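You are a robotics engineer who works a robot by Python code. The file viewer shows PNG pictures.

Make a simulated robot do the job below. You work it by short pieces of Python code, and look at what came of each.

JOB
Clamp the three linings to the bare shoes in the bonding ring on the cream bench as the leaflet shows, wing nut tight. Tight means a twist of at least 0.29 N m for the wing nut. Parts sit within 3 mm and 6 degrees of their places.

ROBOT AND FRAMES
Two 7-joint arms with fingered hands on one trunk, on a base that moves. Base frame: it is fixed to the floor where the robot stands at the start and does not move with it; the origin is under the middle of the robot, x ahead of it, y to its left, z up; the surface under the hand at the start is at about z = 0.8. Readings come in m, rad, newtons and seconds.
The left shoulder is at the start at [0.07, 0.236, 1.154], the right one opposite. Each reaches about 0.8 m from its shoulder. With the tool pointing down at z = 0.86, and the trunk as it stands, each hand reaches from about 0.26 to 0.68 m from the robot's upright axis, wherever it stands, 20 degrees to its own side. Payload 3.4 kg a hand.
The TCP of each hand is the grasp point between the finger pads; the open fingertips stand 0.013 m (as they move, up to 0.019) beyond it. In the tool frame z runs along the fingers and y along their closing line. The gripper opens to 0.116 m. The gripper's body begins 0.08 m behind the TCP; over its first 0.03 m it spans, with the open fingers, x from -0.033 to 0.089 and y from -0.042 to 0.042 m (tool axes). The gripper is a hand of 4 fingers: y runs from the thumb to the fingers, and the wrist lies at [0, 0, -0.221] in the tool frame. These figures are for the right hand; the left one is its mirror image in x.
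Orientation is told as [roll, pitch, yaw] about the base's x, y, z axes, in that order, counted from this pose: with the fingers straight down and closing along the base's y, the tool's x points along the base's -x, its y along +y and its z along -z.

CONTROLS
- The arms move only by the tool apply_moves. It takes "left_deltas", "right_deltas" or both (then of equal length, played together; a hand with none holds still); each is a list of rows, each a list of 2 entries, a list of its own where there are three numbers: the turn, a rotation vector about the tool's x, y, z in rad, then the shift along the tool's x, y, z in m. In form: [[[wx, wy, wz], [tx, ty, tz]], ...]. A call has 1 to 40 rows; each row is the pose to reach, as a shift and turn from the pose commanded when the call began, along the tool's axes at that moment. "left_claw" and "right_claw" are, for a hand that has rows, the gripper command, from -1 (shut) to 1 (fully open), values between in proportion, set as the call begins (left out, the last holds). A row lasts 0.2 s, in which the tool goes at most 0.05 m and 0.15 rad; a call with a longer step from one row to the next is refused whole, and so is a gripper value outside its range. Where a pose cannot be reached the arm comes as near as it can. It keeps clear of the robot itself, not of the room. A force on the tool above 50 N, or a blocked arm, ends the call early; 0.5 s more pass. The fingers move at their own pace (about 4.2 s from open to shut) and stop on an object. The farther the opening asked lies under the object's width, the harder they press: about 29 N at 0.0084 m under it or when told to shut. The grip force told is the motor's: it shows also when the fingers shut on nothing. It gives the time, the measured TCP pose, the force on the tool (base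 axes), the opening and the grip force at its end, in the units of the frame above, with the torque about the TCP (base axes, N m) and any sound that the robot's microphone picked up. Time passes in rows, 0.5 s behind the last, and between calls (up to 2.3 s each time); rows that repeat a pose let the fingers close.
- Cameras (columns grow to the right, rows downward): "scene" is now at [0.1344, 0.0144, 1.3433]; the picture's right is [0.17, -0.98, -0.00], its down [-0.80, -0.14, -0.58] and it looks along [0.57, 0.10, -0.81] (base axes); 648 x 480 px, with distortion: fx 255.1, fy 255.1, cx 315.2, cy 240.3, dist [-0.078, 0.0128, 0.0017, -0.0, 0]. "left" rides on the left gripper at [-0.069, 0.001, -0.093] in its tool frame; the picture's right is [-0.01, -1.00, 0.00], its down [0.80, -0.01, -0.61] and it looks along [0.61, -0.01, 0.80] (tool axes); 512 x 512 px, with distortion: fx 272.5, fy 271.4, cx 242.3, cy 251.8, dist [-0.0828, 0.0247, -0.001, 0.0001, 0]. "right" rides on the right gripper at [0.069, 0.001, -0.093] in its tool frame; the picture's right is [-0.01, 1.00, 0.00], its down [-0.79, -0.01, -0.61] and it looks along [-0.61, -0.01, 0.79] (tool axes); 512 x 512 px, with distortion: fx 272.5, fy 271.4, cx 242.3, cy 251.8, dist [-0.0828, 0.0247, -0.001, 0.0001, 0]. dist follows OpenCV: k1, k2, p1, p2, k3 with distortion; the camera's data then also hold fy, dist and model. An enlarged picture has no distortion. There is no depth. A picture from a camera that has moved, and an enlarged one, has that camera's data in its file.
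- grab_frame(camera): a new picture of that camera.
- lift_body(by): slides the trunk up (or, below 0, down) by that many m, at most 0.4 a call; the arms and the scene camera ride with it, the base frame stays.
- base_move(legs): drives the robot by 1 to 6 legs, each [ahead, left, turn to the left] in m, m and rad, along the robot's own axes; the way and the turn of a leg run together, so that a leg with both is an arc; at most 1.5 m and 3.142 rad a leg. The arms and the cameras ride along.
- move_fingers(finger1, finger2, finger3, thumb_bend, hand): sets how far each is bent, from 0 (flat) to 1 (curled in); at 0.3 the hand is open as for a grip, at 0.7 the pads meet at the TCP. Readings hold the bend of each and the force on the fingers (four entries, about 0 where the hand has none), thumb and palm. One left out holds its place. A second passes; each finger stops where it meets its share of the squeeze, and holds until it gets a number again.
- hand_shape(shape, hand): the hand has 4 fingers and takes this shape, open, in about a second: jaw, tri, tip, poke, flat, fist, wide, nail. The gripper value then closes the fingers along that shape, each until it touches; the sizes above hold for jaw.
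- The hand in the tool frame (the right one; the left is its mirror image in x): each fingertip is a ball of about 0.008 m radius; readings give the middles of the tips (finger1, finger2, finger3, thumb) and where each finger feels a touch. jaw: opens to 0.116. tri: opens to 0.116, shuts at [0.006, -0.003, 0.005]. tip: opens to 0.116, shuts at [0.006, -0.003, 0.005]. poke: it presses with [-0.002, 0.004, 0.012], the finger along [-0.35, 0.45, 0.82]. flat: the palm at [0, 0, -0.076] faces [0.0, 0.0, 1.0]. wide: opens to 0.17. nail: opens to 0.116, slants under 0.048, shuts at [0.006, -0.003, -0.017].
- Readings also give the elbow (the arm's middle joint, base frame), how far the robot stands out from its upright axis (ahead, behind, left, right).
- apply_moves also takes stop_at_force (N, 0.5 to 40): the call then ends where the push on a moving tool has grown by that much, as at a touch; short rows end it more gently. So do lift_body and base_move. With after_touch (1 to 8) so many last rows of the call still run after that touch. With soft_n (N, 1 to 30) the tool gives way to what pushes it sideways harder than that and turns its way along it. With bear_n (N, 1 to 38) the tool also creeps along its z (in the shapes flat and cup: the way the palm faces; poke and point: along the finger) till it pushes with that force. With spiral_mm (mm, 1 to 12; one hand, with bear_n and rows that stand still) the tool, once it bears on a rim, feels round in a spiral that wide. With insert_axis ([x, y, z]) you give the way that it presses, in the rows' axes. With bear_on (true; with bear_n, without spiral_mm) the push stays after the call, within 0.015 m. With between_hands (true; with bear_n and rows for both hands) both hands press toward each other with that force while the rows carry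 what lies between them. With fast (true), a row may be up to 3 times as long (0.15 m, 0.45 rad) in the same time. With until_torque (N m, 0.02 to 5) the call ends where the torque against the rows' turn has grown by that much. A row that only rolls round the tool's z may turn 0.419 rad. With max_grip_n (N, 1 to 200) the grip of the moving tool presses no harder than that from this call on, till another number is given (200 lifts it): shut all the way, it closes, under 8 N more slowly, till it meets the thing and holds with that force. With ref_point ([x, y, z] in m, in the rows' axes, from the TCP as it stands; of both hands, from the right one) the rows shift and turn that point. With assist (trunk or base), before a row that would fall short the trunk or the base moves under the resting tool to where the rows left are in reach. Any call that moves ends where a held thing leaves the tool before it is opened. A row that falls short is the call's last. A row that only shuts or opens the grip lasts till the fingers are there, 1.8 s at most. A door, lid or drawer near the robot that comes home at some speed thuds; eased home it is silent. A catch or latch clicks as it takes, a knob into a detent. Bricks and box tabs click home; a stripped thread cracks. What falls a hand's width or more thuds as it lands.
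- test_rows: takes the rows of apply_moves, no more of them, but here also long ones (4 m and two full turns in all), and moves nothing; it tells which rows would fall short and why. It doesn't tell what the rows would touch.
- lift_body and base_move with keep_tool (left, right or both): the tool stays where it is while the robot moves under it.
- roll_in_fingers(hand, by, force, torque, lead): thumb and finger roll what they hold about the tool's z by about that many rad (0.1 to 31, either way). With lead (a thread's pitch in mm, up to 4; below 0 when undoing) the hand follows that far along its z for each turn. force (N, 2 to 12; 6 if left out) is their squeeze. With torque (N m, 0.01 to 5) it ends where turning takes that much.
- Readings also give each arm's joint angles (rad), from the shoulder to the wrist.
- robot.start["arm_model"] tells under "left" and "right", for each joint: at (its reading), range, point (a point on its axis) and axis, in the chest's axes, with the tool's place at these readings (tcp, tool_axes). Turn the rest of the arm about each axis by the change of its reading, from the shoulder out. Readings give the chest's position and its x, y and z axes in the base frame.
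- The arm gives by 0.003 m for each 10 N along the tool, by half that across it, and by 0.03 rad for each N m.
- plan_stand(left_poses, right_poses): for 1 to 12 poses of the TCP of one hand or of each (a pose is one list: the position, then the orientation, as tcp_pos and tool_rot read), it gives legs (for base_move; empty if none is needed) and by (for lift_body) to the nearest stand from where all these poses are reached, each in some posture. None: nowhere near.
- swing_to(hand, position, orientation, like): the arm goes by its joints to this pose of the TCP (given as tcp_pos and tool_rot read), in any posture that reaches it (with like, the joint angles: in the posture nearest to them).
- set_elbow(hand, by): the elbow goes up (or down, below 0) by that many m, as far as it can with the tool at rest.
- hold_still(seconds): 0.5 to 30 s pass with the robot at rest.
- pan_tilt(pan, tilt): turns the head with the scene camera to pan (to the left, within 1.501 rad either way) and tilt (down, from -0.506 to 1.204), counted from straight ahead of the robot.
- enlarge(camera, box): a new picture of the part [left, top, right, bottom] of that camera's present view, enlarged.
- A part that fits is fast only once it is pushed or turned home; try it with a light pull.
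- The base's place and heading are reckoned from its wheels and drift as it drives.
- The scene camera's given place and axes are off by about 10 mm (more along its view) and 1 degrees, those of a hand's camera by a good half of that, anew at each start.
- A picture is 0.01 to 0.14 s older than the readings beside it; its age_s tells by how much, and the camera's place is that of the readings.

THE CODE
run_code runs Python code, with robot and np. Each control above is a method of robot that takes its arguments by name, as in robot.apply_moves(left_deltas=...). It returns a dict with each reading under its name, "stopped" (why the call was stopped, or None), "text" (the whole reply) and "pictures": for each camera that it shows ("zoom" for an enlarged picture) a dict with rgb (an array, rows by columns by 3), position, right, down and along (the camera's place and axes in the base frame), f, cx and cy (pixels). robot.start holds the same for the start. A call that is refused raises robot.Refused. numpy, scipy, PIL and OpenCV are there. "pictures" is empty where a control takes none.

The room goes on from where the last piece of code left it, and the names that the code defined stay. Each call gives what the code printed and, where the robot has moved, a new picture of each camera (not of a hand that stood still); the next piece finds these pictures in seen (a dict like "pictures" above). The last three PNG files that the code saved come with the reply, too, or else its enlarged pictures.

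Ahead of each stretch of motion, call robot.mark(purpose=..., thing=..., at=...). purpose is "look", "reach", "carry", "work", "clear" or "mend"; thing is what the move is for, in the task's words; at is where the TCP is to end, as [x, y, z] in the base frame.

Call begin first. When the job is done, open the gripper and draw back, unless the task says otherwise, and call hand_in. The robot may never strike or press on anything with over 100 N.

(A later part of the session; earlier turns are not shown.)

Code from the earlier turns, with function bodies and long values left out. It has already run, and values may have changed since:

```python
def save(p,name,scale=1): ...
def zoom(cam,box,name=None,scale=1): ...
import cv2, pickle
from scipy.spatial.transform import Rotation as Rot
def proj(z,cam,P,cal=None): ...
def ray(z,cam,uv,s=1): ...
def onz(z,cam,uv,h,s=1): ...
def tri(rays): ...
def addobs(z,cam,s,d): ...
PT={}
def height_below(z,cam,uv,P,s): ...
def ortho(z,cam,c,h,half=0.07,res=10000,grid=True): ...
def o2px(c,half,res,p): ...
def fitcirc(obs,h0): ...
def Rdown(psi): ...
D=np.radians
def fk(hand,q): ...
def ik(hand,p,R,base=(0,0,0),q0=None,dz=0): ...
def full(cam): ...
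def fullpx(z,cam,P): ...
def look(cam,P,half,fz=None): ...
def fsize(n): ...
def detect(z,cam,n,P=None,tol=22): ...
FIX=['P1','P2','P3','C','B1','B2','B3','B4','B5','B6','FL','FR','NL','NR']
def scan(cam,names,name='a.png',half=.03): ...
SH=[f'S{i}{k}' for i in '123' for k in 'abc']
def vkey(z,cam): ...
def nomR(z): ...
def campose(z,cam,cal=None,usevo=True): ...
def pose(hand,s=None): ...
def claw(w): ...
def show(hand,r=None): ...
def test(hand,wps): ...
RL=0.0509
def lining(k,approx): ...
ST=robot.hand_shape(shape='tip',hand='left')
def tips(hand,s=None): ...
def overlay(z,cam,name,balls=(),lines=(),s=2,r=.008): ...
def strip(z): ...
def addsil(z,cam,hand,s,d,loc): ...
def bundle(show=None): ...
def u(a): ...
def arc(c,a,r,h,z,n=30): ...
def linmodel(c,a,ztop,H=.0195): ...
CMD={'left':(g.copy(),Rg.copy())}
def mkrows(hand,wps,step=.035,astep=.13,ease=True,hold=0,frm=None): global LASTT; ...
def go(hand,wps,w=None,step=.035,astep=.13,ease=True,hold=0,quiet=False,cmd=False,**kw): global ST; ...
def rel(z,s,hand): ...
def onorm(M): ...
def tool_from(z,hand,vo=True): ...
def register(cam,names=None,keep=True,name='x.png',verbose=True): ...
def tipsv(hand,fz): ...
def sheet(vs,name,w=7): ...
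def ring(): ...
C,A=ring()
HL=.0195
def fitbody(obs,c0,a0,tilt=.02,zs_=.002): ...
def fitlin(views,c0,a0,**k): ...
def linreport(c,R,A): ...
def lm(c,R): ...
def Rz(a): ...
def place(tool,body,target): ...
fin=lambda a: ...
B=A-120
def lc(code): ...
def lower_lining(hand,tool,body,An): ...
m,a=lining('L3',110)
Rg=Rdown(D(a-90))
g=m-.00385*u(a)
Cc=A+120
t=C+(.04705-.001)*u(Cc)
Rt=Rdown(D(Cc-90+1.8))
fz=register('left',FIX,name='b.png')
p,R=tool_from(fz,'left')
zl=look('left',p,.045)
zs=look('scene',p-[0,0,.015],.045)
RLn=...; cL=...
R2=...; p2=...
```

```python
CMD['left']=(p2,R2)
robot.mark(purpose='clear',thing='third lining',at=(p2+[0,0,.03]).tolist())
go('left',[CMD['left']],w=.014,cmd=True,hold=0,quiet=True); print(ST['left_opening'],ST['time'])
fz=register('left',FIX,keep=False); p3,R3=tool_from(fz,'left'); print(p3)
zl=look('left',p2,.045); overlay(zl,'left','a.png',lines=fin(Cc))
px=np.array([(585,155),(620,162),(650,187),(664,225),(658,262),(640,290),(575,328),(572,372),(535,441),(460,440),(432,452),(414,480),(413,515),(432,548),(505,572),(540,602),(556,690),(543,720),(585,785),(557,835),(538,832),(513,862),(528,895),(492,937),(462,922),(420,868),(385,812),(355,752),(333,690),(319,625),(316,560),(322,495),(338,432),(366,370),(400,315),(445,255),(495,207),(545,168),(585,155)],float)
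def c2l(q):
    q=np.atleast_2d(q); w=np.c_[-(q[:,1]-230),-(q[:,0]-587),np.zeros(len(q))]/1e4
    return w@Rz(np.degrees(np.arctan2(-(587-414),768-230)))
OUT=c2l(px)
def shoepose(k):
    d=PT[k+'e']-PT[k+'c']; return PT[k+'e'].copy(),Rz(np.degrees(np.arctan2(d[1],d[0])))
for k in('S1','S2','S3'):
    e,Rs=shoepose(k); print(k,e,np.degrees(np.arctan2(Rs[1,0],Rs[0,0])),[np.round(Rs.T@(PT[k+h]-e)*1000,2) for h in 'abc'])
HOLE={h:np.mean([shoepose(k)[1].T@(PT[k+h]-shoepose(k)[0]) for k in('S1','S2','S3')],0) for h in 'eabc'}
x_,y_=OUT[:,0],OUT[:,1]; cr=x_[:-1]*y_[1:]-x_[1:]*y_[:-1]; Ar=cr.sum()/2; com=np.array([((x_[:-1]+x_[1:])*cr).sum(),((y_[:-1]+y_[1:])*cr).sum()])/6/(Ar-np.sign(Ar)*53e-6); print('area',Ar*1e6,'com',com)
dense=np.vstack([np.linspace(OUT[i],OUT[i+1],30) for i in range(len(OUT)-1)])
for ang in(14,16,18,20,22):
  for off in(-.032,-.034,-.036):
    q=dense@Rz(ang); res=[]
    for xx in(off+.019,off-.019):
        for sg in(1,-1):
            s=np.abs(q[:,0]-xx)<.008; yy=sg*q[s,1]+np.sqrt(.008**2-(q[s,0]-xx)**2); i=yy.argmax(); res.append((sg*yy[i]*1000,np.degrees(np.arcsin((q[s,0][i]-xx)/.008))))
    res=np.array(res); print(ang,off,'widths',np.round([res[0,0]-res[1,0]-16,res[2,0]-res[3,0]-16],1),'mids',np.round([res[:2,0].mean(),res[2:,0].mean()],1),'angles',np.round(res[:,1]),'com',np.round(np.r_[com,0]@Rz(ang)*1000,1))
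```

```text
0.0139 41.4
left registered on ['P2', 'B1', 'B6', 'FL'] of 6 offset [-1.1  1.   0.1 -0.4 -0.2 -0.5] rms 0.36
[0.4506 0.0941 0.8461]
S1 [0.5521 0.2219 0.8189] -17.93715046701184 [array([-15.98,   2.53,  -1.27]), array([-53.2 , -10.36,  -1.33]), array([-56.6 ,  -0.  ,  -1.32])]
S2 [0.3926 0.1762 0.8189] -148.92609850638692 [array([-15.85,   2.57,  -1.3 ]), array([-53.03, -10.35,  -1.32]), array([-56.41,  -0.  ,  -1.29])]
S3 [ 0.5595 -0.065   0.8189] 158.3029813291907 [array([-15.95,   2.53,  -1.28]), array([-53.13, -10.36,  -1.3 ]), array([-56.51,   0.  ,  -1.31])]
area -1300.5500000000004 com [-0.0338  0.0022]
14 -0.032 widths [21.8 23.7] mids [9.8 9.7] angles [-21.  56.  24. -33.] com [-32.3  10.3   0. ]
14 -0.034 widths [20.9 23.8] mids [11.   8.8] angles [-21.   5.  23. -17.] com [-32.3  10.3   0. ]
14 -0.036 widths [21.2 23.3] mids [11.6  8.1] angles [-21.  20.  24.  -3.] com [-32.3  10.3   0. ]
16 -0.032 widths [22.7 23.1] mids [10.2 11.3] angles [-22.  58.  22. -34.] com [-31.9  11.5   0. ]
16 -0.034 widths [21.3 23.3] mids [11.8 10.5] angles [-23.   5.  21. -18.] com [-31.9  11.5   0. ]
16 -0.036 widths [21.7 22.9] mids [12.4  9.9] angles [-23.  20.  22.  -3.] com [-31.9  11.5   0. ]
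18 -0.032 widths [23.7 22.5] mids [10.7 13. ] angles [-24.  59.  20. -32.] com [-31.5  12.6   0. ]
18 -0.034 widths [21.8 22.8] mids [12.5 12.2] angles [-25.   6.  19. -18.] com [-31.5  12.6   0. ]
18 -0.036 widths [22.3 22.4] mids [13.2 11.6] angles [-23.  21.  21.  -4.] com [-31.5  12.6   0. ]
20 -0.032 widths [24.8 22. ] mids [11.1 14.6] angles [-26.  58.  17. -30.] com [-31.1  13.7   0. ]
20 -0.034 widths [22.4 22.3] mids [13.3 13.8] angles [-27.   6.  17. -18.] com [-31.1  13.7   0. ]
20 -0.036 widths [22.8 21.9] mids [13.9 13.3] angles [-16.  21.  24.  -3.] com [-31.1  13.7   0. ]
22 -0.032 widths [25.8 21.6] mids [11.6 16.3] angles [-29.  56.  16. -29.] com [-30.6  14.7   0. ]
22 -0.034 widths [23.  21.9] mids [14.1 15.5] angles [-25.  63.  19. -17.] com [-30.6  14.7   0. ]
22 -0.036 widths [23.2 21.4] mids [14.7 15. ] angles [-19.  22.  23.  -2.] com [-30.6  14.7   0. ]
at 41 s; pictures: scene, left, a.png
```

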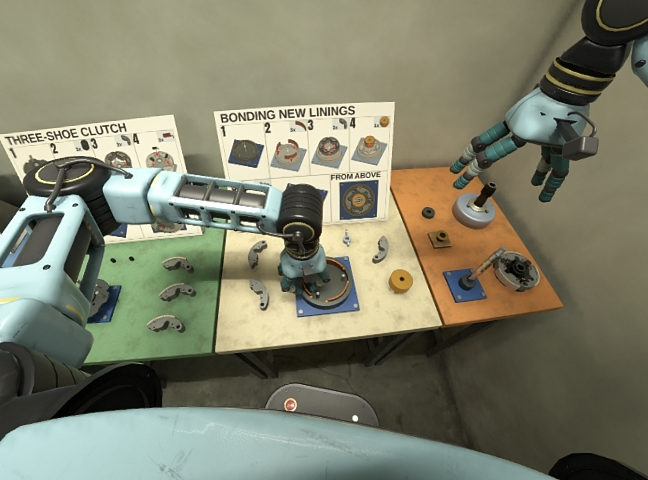

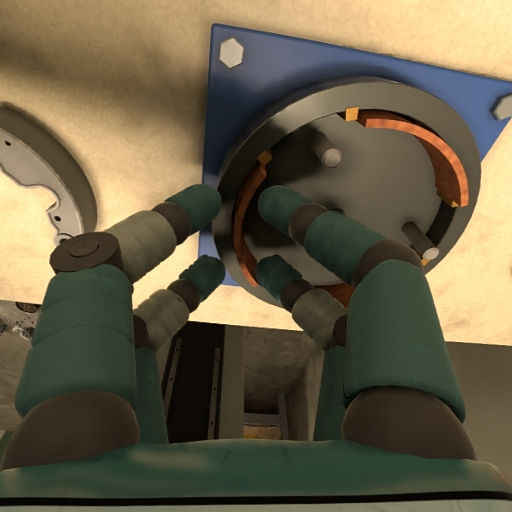

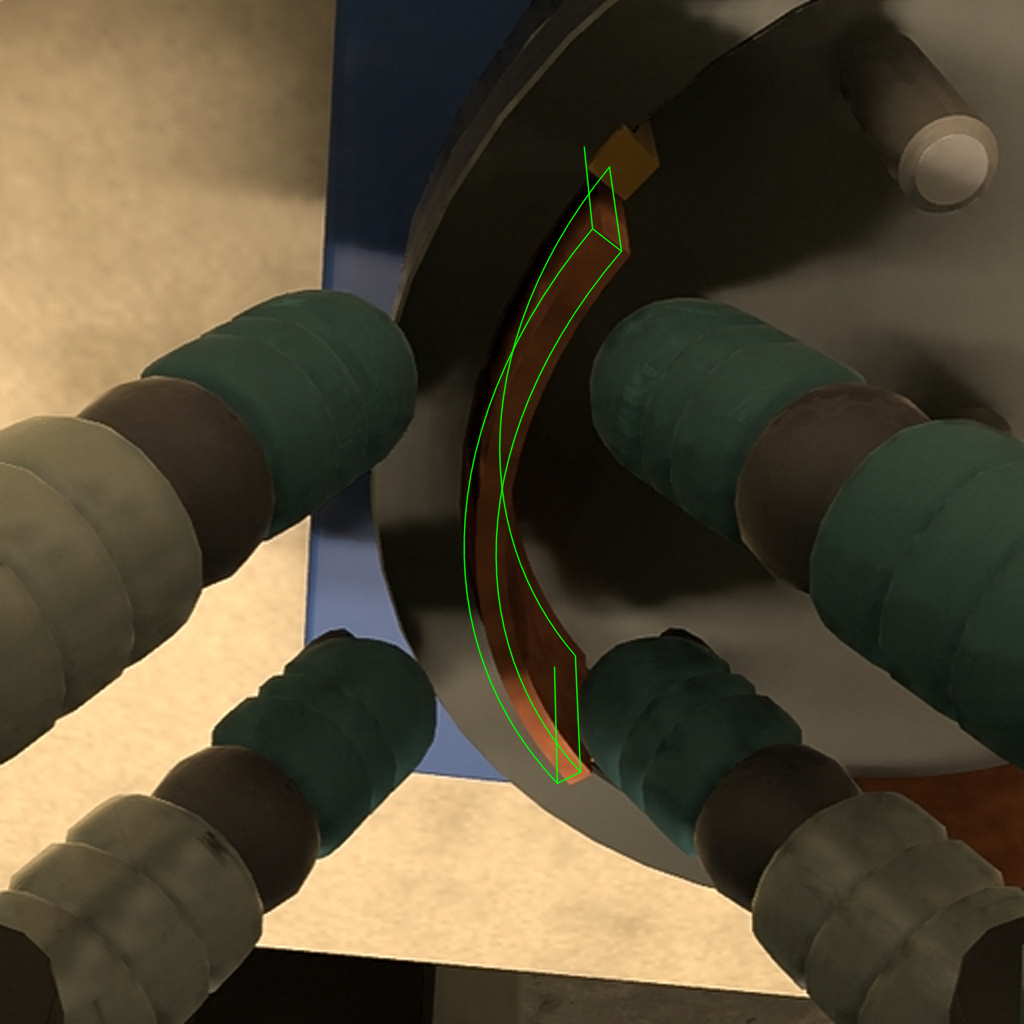

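```python
GA=20.5; GOFF=np.array([-.036,.0139,0]); HS=.019
def shoegrasp(sp,flip=0):
    e,Rs=sp; an=np.degrees(np.arctan2(Rs[1,0],Rs[0,0])); return e+Rs@Rz(GA)@GOFF+[0,0,.0005],Rdown(D(an+GA+flip))
def sm(e,R): return [OUT@R.T+e]+[arc(HOLE[h],0,r,180,HOLE[h][2])@R.T+e for h,r in zip('eabc',(.0041,.0018,.0018,.0012))]
sp=shoepose('S1'); g,Rg=shoegrasp(sp); print(g)
CMD['left']=(p3,R3)
robot.mark(purpose='reach',thing='first bare shoe',at=g.tolist())
go('left',[(p3+[0,0,.03],None,.025),(g+[-.01,-.02,.052],Rg),(g+[0,0,.024],Rg,.02)],cmd=True,w=.035)
fz=register('left',keep=False); p,R=tool_from(fz,'left'); print(p)
zl=look('left',g,.05); overlay(zl,'left','a.png',lines=sm(*sp))
fs=register('scene',keep=False); zs=look('scene',C+[0,0,.015],.062); overlay(zs,'scene','c.png',lines=fin(A)[:1]+fin(B)[:1]+fin(Cc)[:1]+sm(np.r_[PT['P1'][:2],C[2]+HL],Rz(A+3.2+6.5))[:1]);
```

```text
[0.5155 0.2342 0.8194]
t 43.8 stopped: None
  tcp_pos [0.5162, 0.2347, 0.8442]
  tool_rot [-0.004, -0.001, 0.037]
  contact_force [1.0, 0.3, -0.5]
  wrist_torque [0.01, 0.03, 0.0]
  opening 0.034
  grasp_force 0.1
  finger forces [0.0, 0.0, 0.0, 0.1, 0.1, 0.0]
  fingertips [[-0.0186, 0.0253, 0.0052], [0.019, 0.0258, 0.0048], [0.0186, -0.0256, 0.0044], [-0.0198, -0.0254, 0.0053]]
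  joint angles [1.447, 1.042, -1.709, 1.962, -1.726, 1.365, -0.592]
  > left joints allow a turn about the tool's z of: [2.269, -3.491]
  err mm [0.7 0.5 0.8]
left registered on ['B4', 'B6', 'FL', 'S1a', 'S1b', 'S1c', 'S2a', 'S2b'] of 8 offset [-0.   0.9 -0.1  1.4 -0.6 -0.1] rms 0.7
[0.5165 0.2344 0.8435]
scene registered on ['P1', 'P2', 'P3', 'C', 'B1', 'B2', 'B4', 'B5', 'FL', 'FR', 'NL', 'NR', 'S1a', 'S1b', 'S1c', 'S2a', 'S2b', 'S2c', 'S3a', 'S3b', 'S3c'] of 21 offset [-0.2  0.   0.   0.   0.3 -0.1] rms 0.35
at 44 s; pictures: scene, left, a.png, c.png
```

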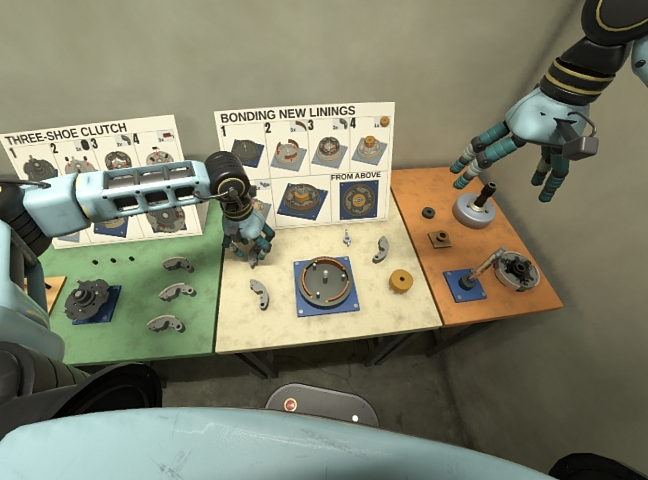

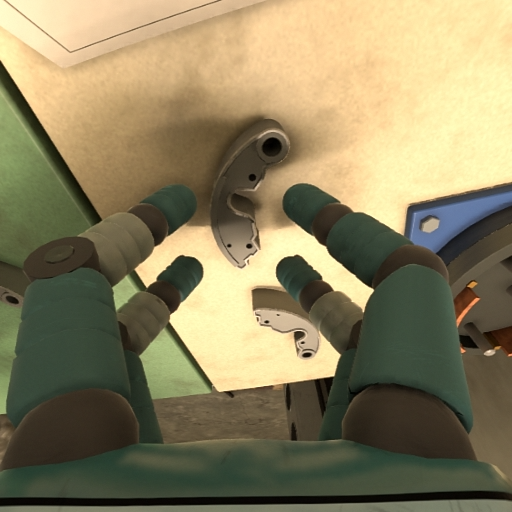

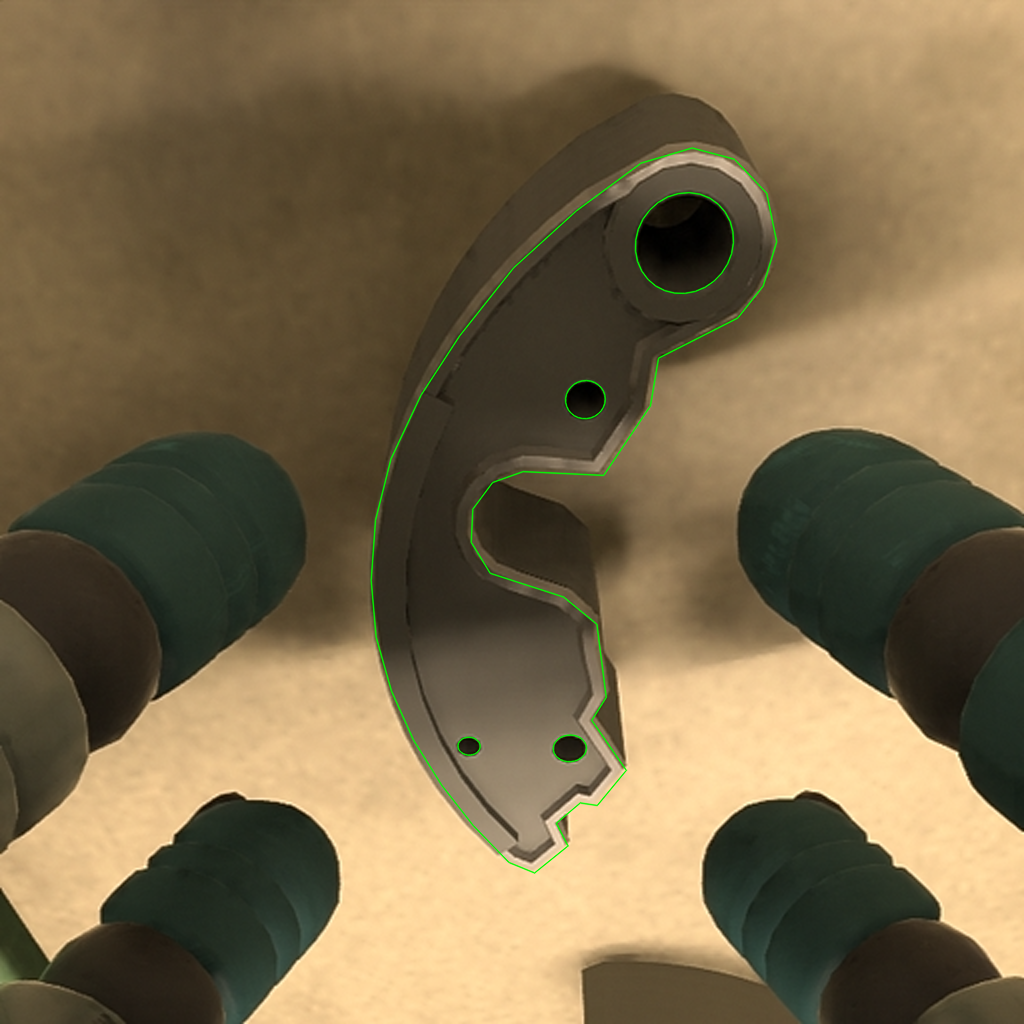

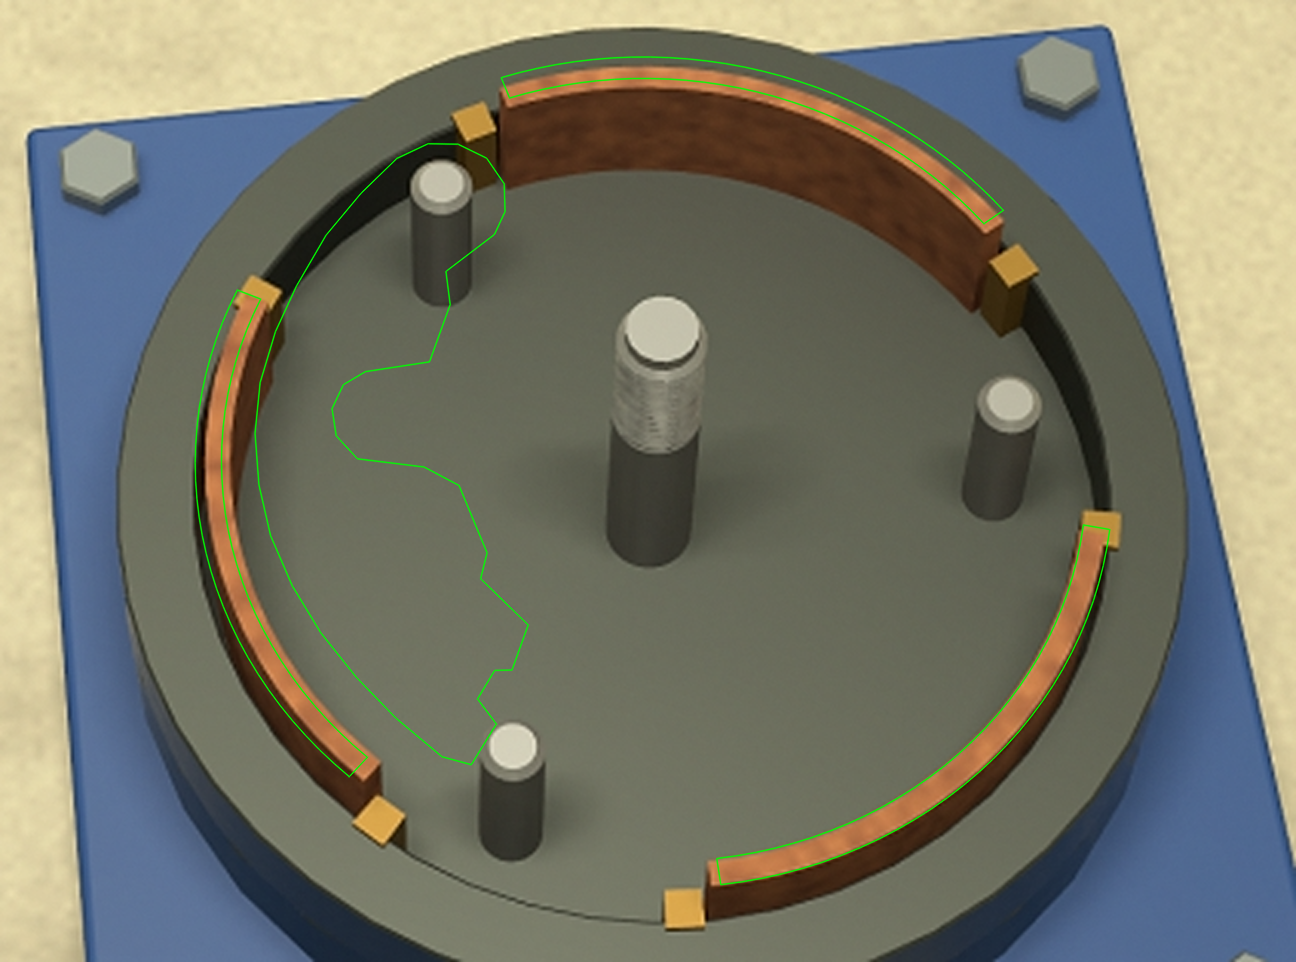

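```python
for sw in(-2,-1,0,1,2,3,4,5,6.5):
    W=dense@Rz(A+3.2+sw).T+PT['P1']; d=(W-C)[:,:2]; an=np.degrees(np.arctan2(d[:,1],d[:,0])); s=np.abs(an-Cc)<36.2
    d2=(W-(C-.0012*u(Cc)))[:,:2]
    print(sw,'toe-next boss %.1f'%(np.linalg.norm((W-PT['P3'])[:,:2],axis=1).min()*1000-7.8),'lining nominal %.1f'%(49.5-np.linalg.norm(d[s],axis=1).max()*1000),'at toe %.1f'%(49.5-np.linalg.norm(d[an>135],axis=1).max()*1000),'lining 1.2 in %.1f'%(49.5-np.linalg.norm(d2[s],axis=1).max()*1000),'cam R %.1f'%(np.linalg.norm(d,axis=1).min()*1000))
CMD['left']=(p,R)
go('left',[(g+[0,0,.015],Rg),(g,Rg)],step=.008,cmd=True,stop_at_force=4,ease=False,quiet=True)
print(ST['stopped'],ST['left_tcp_pos'],ST['left_finger forces'])
if not ST['stopped']:
    go('left',[CMD['left']],w=0,cmd=True,hold=1,max_grip_n=12)
FEAT=FIX+SH[3:]
fz=register('left',keep=False); p,R=tool_from(fz,'left'); print(p,ST.get('left_touch'))
zl=look('left',g,.05); overlay(zl,'left','a.png',lines=sm(*sp));
```

```text
-2 toe-next boss 4.5 lining nominal -0.9 at toe -0.8 lining 1.2 in -2.0 cam R 28.1
-1 toe-next boss 3.4 lining nominal -0.3 at toe -0.1 lining 1.2 in -1.4 cam R 27.4
0 toe-next boss 2.3 lining nominal 0.3 at toe 0.6 lining 1.2 in -0.9 cam R 26.8
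1 toe-next boss 1.2 lining nominal 0.8 at toe 1.3 lining 1.2 in -0.3 cam R 26.1
2 toe-next boss 0.2 lining nominal 1.3 at toe 2.0 lining 1.2 in 0.2 cam R 25.4
3 toe-next boss -0.8 lining nominal 1.8 at toe 2.7 lining 1.2 in 0.7 cam R 24.8
4 toe-next boss -1.8 lining nominal 2.3 at toe 3.4 lining 1.2 in 1.2 cam R 24.1
5 toe-next boss -2.8 lining nominal 2.7 at toe 4.1 lining 1.2 in 1.7 cam R 23.4
6.5 toe-next boss -4.2 lining nominal 3.3 at toe 5.1 lining 1.2 in 2.3 cam R 22.4
None [0.5152, 0.2327, 0.8197] [0.1, 0.0, 0.1, 0.0, 0.0, 0.0]
t 46.7 stopped: None
  tcp_pos [0.5152, 0.2328, 0.8192]
  tool_rot [0.005, 0.002, 0.048]
  contact_force [-1.1, 0.0, -0.3]
  wrist_torque [0.0, -0.01, 0.01]
  opening 0.0182
  grasp_force 12.2
  finger forces [11.0, 9.4, 10.8, 0.0, 8.3, 0.1]
  fingertips [[-0.0192, 0.0169, 0.0042], [0.0196, 0.0161, 0.0044], [0.0189, -0.0166, 0.0043], [-0.0184, -0.0151, 0.0036]]
  joint angles [1.436, 1.018, -1.77, 1.937, -1.758, 1.309, -0.569]
  > left joints allow a turn about the tool's z of: [2.443, -3.491]
  err mm [-0.3 -1.4 -0.2]
left registered on ['B6', 'FL', 'S2a', 'S2b'] of 4 offset [-0.5 -0.4  1.3  0.8 -0.8  0.6] rms 0.48
[0.5148 0.2334 0.819 ] [[-0.0168, 0.0125, 0.0046], [0.0167, 0.0118, 0.0043], [0.0182, -0.0116, 0.0041], [-0.0208, -0.0098, 0.0034]]
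at 47 s; pictures: scene, left, a.png
```

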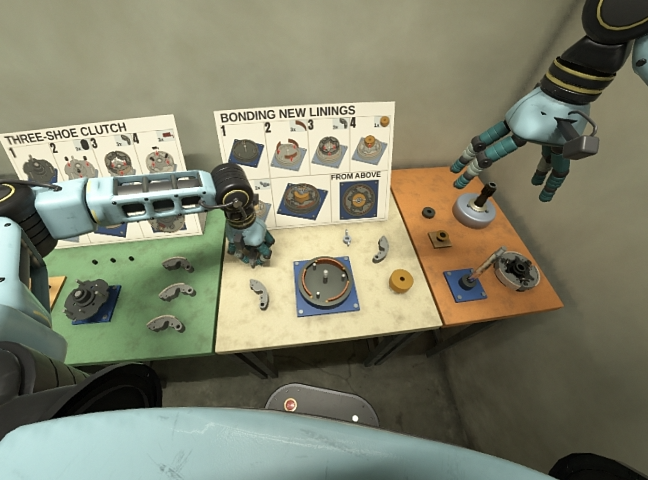

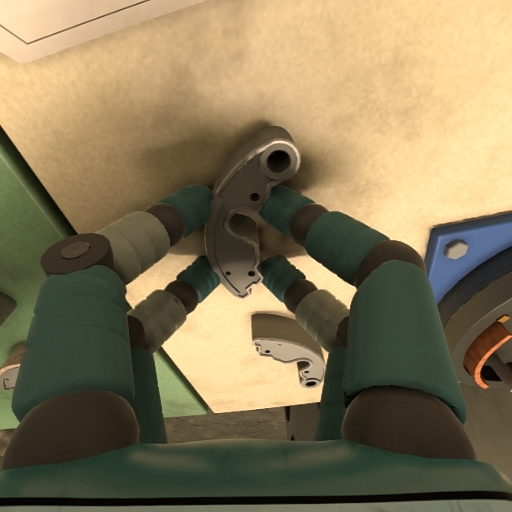

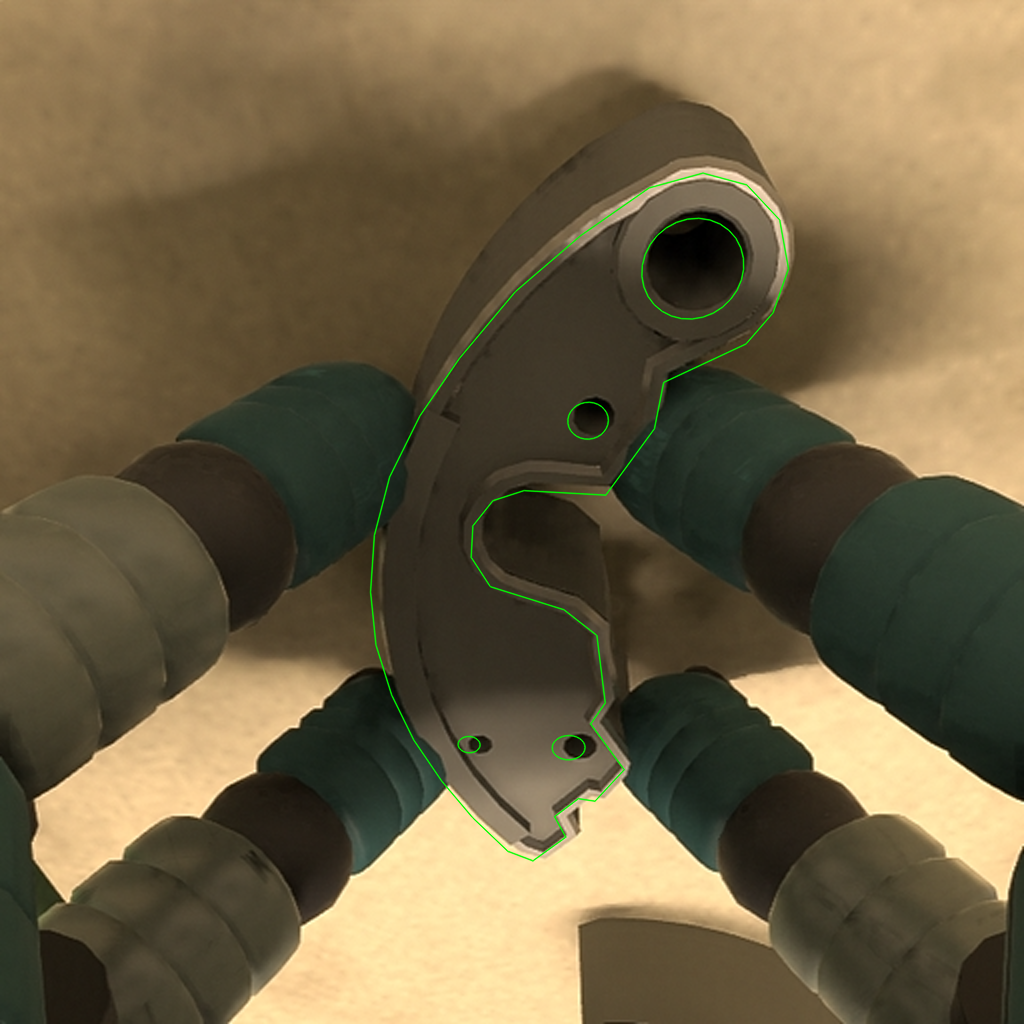

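```python
def shoeobs(z,cam,body,vs):
    ob=[]
    for h in 'eabc':
        P=body[0]+body[1]@HOLE[h]; q,v=detect(z,cam,'S0'+h,P); vs.append(v)
        if q is not None: ob.append((z,cam,1,HOLE[h],proj(z,cam,q)))
    return ob
def yaw(R): return np.degrees(np.arctan2(R[1,0],R[0,0]))
vs=[]; ob=shoeobs(zl,'left',sp,vs); print(len(ob)); body=fitbody(ob,sp[0],yaw(sp[1]),tilt=.005,zs_=.0004); tool=(p,R)
PIN={'P1':0,'P2':-120,'P3':120}
def shoet(pin,sw,bottom): return (np.r_[PT[pin][:2],bottom+HS],Rz(A+3.2+PIN[pin]+sw))
pin='P2'; PTOP=PT[pin][2]; print(PTOP)
t,Rt=place(tool,body,shoet(pin,4,PTOP+.026)); print(t)
CMD['left']=tool
robot.mark(purpose='carry',thing='first bare shoe',at=[t[0],t[1],.853])
go('left',[(p+[0,0,.03],R,.02),(p+[0,-.06,.075],Rdown(D(-30))),(t+[0.003,.004,.012],Rt),(t,Rt,.012)],cmd=True)
def measure_shoe(hand,tool,body,others=('scene','right')):
    fz=register(hand,FIX,keep=False); t2=tool_from(fz,hand); b2=place(body,tool,t2); print('tool',t2[0])
    cen=b2[0]+b2[1]@np.array([-.03,0,0]); vs=[]; Z={hand:look(hand,cen,.05)}; ob=shoeobs(Z[hand],hand,b2,vs)
    for c in others:
        register(c,keep=False,verbose=False); Z[c]=look(c,cen,.045)
        for o in shoeobs(Z[c],c,b2,vs):
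            P=b2[0]+b2[1]@o[3]
            if np.linalg.norm(onz(Z[c],c,o[4],P[2])-P)<.0012: ob.append(o)
    print([(o[1],[h for h in HOLE if HOLE[h] is o[3]][0]) for o in ob])
    b3=fitbody(ob,b2[0],yaw(b2[1]),tilt=.015,zs_=.0007); sheet(vs,'b.png',4)
    overlay(Z[hand],hand,'a.png',lines=sm(*b3))
    if others: overlay(Z[others[0]],others[0],'c.png',lines=sm(*b3))
    eb=b3[0]-HS*b3[1][:,2]; print('eye bottom - pin top mm',np.round((eb-PT[pin])*1000,2),'eye top',np.round((b3[0]-PT[pin])*1000,2),'swing',round((yaw(b3[1])-(A+3.2+PIN[pin])+180)%360-180,2),'over floor',round((eb[2]-C[2])*1000,1))
    return t2,b3
tool,body=measure_shoe('left',tool,body)
```

```text
4
fit rms 0.32 offset mm [ 1.14 -0.05  0.37] rot deg [0.05 0.31 1.22]
0.8431937891922294
[0.5022 0.0454 0.8878]
t 50.9 stopped: None
  tcp_pos [0.5021, 0.0457, 0.8886]
  tool_rot [0.003, -0.003, -1.753]
  contact_force [0.4, 0.6, -1.2]
  wrist_torque [0.03, 0.01, -0.04]
  opening 0.0182
  grasp_force 12.3
  finger forces [11.6, 9.2, 11.1, 0.0, 8.8, 0.0]
  fingertips [[-0.0192, 0.0169, 0.0042], [0.0196, 0.0161, 0.0044], [0.0189, -0.0166, 0.0043], [-0.0184, -0.0151, 0.0036]]
  joint angles [1.546, 0.48, -1.677, 1.847, -1.63, 1.461, -1.951]
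  > left joints allow a turn about the tool's z of: [1.047, -4.887]
  err mm [-0.1  0.3  0.8]
left registered on ['P3', 'B2', 'B3', 'B5', 'FR', 'NL', 'NR'] of 7 offset [ 0.2 -0.1  0.4 -0.3 -0.6  0.8] rms 0.28
tool [0.5022 0.0458 0.8885]
[('left', 'e'), ('left', 'a'), ('left', 'b'), ('left', 'c'), ('scene', 'e'), ('scene', 'a'), ('scene', 'b'), ('scene', 'c'), ('right', 'e'), ('right', 'a'), ('right', 'c')]
fit rms 0.79 offset mm [-0.38  0.49 -0.37] rot deg [ 0.13 -0.16 -0.36]
eye bottom - pin top mm [-0.4   0.99 26.3 ] eye top [-0.45  0.94 45.3 ] swing 3.4 over floor 49.4
at 51 s; pictures: scene, left, b.png, a.png, c.png
```

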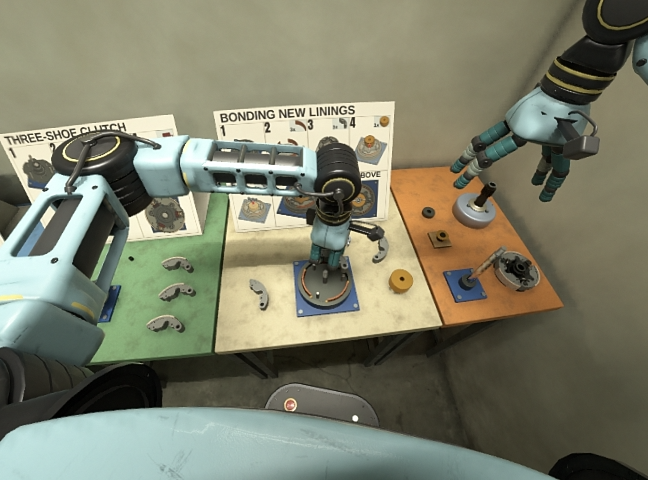

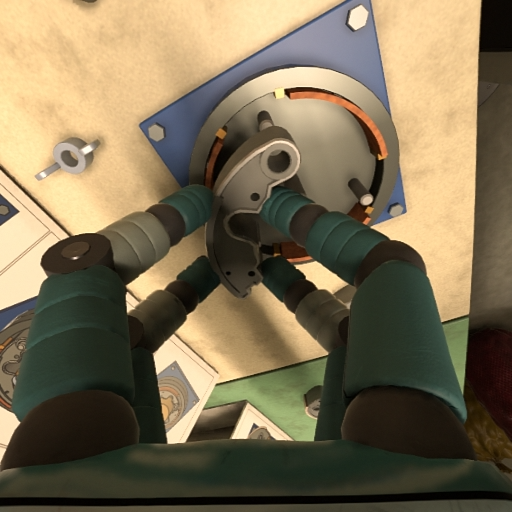

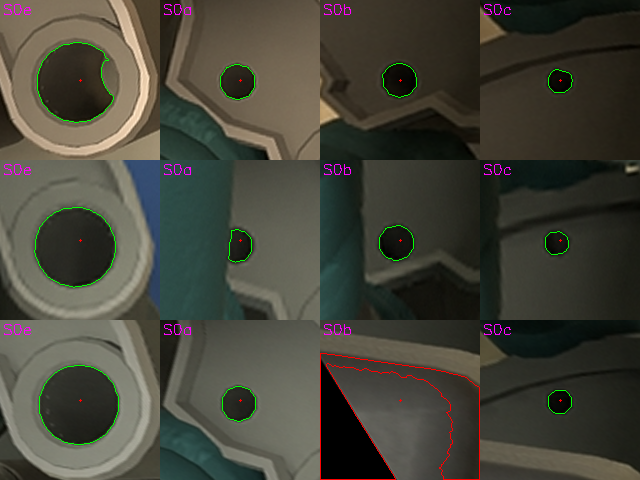

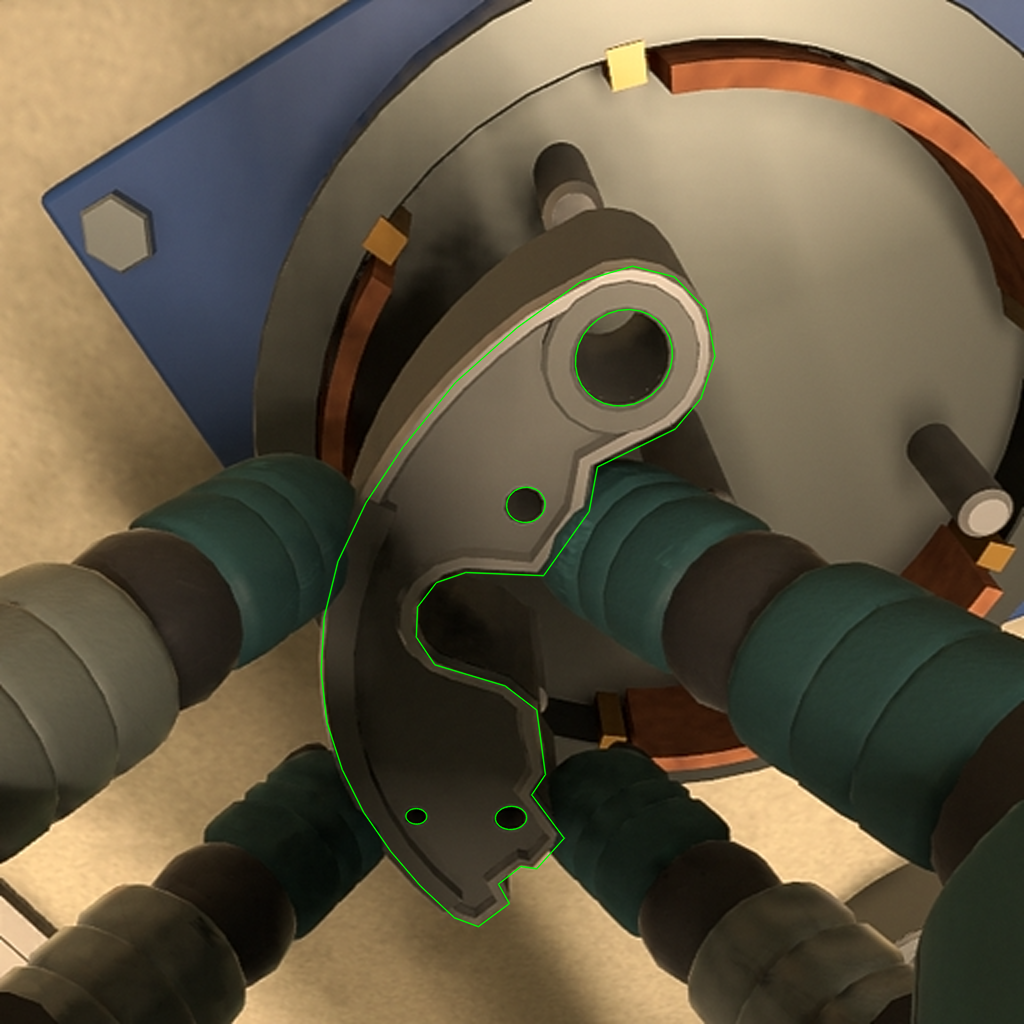

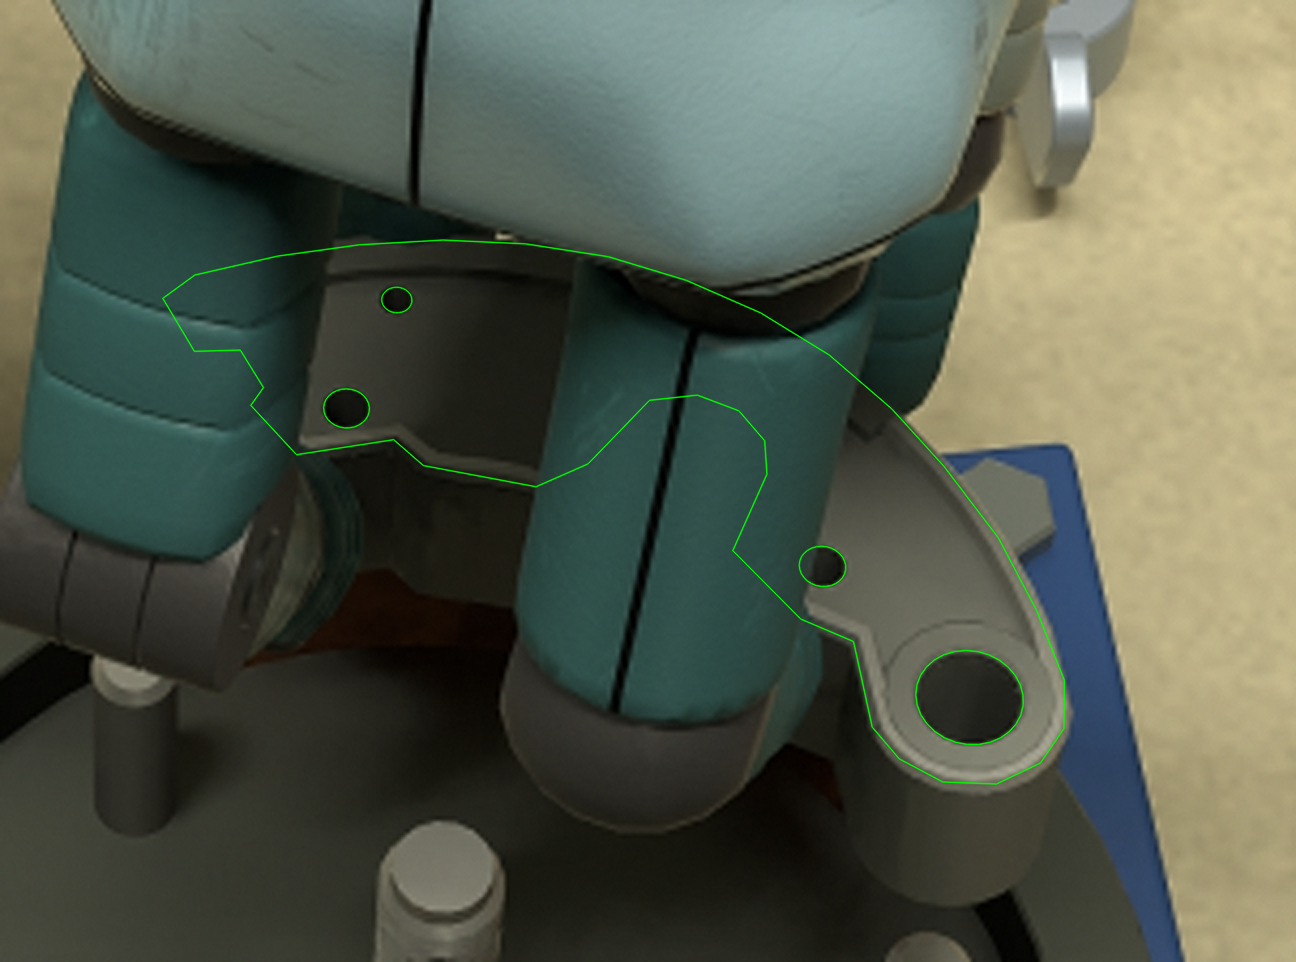

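```python
def detect(z,cam,n,P=None,tol=22):
    P=PT[n] if P is None else P; half=.008; res=10000
    uv=proj(z,cam,P); Hh,W=z['rgb'].shape[:2]
    if not(12<uv[0]<W-12 and 12<uv[1]<Hh-12): return None,None
    im=ortho(z,cam,P,P[2],half,res); g=cv2.GaussianBlur(im,(0,0),1).astype(float)
    yy,xx=np.mgrid[:160,:160]; rr=np.hypot(yy-80,xx-80); A=fsize(n)*100; r0=np.sqrt(A/np.pi)
    lum=g.mean(2) if n[0]!='B' else g[...,0]*1.0+g[...,1]*.5-g[...,2]*1.2
    if n[0] in 'SK': lum=-lum
    sm=cv2.GaussianBlur(lum,(0,0),r0*.4); sm2=np.where(rr<30,sm,-1e9); i,j=np.unravel_index(sm2.argmax(),sm.shape)
    r2=np.hypot(yy-i,xx-j); fg=np.median(lum[r2<r0*.5])
    if n in('FL','FR','NL','NR'):
        col=np.median(g[r2<r0*.5],0); m=np.abs(g-col).max(2)<tol*.75
    else:
        bg=np.percentile(lum[(r2>r0*1.1)&(r2<r0*1.35)],85 if n[0] in 'PC' else 70 if n[0]=='B' else 55); m=lum>(fg+bg)/2
    k,lab=cv2.connectedComponents(m.astype(np.uint8),connectivity=4); m=(lab==lab[i,j])&m
    ok=(0.65 if n[0] in 'SK' else .8)<m.sum()/A<1.35
    vis=im.copy(); cs,_=cv2.findContours(m.astype(np.uint8),cv2.RETR_EXTERNAL,cv2.CHAIN_APPROX_NONE)
    if ok:
        ci,cj=yy[m].mean(),xx[m].mean(); ok=np.hypot(yy[m]-ci,xx[m]-cj).max()<r0*1.45
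        if n[0] in 'SK':
            (cj,ci),rad=cv2.minEnclosingCircle(np.vstack(cs)); ok=ok and abs(rad-r0)<3
    cv2.drawContours(vis,cs,-1,(0,255,0) if ok else (255,0,0),1); cv2.putText(vis,n,(2,14),0,.5,(255,0,255),1); cv2.circle(vis,(80,80),1,(255,0,0),-1)
    if not ok: return None,vis
    return np.array([P[0]+half-ci/res,P[1]+half-cj/res,P[2]]),vis
CMD['left']=tool
go('left',[place(tool,body,shoet(pin,4,PTOP+.018)),place(tool,body,shoet(pin,4,PTOP+.003))],step=.008,cmd=True,ease=False,stop_at_force=3)
tool,body=measure_shoe('left',tool,body)
```

```text
t 52.3 stopped: None
  tcp_pos [0.501, 0.0445, 0.8645]
  tool_rot [0.004, -0.009, -1.742]
  contact_force [0.5, -0.1, -1.6]
  wrist_torque [0.01, -0.02, 0.03]
  opening 0.0183
  grasp_force 11.5
  finger forces [12.4, 8.7, 11.0, 0.0, 9.1, 0.0]
  fingertips [[-0.0192, 0.0169, 0.0042], [0.0196, 0.0161, 0.0044], [0.0189, -0.0166, 0.0043], [-0.0184, -0.0151, 0.0036]]
  joint angles [1.504, 0.473, -1.707, 1.833, -1.674, 1.415, -1.941]
  > left joints allow a turn about the tool's z of: [1.047, -4.887]
  err mm [-1.3 -0.5 -0.6]
left registered on ['P3', 'B2', 'B3', 'FR', 'NL', 'NR'] of 6 offset [ 0.8 -0.4 -0.7  0.3 -0.   1. ] rms 0.33
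tool [0.5013 0.0437 0.8644]
[('left', 'e'), ('left', 'a'), ('left', 'b'), ('left', 'c'), ('scene', 'e'), ('scene', 'b'), ('scene', 'c'), ('right', 'e'), ('right', 'a'), ('right', 'c')]
fit rms 0.32 offset mm [-0.03  0.18 -0.04] rot deg [-0.44  0.12 -0.14]
eye bottom - pin top mm [-1.1  -1.34  2.45] eye top [-1.06 -1.19 21.44] swing 3.88 over floor 25.6
at 52 s; pictures: scene, left, b.png, a.png, c.png
```

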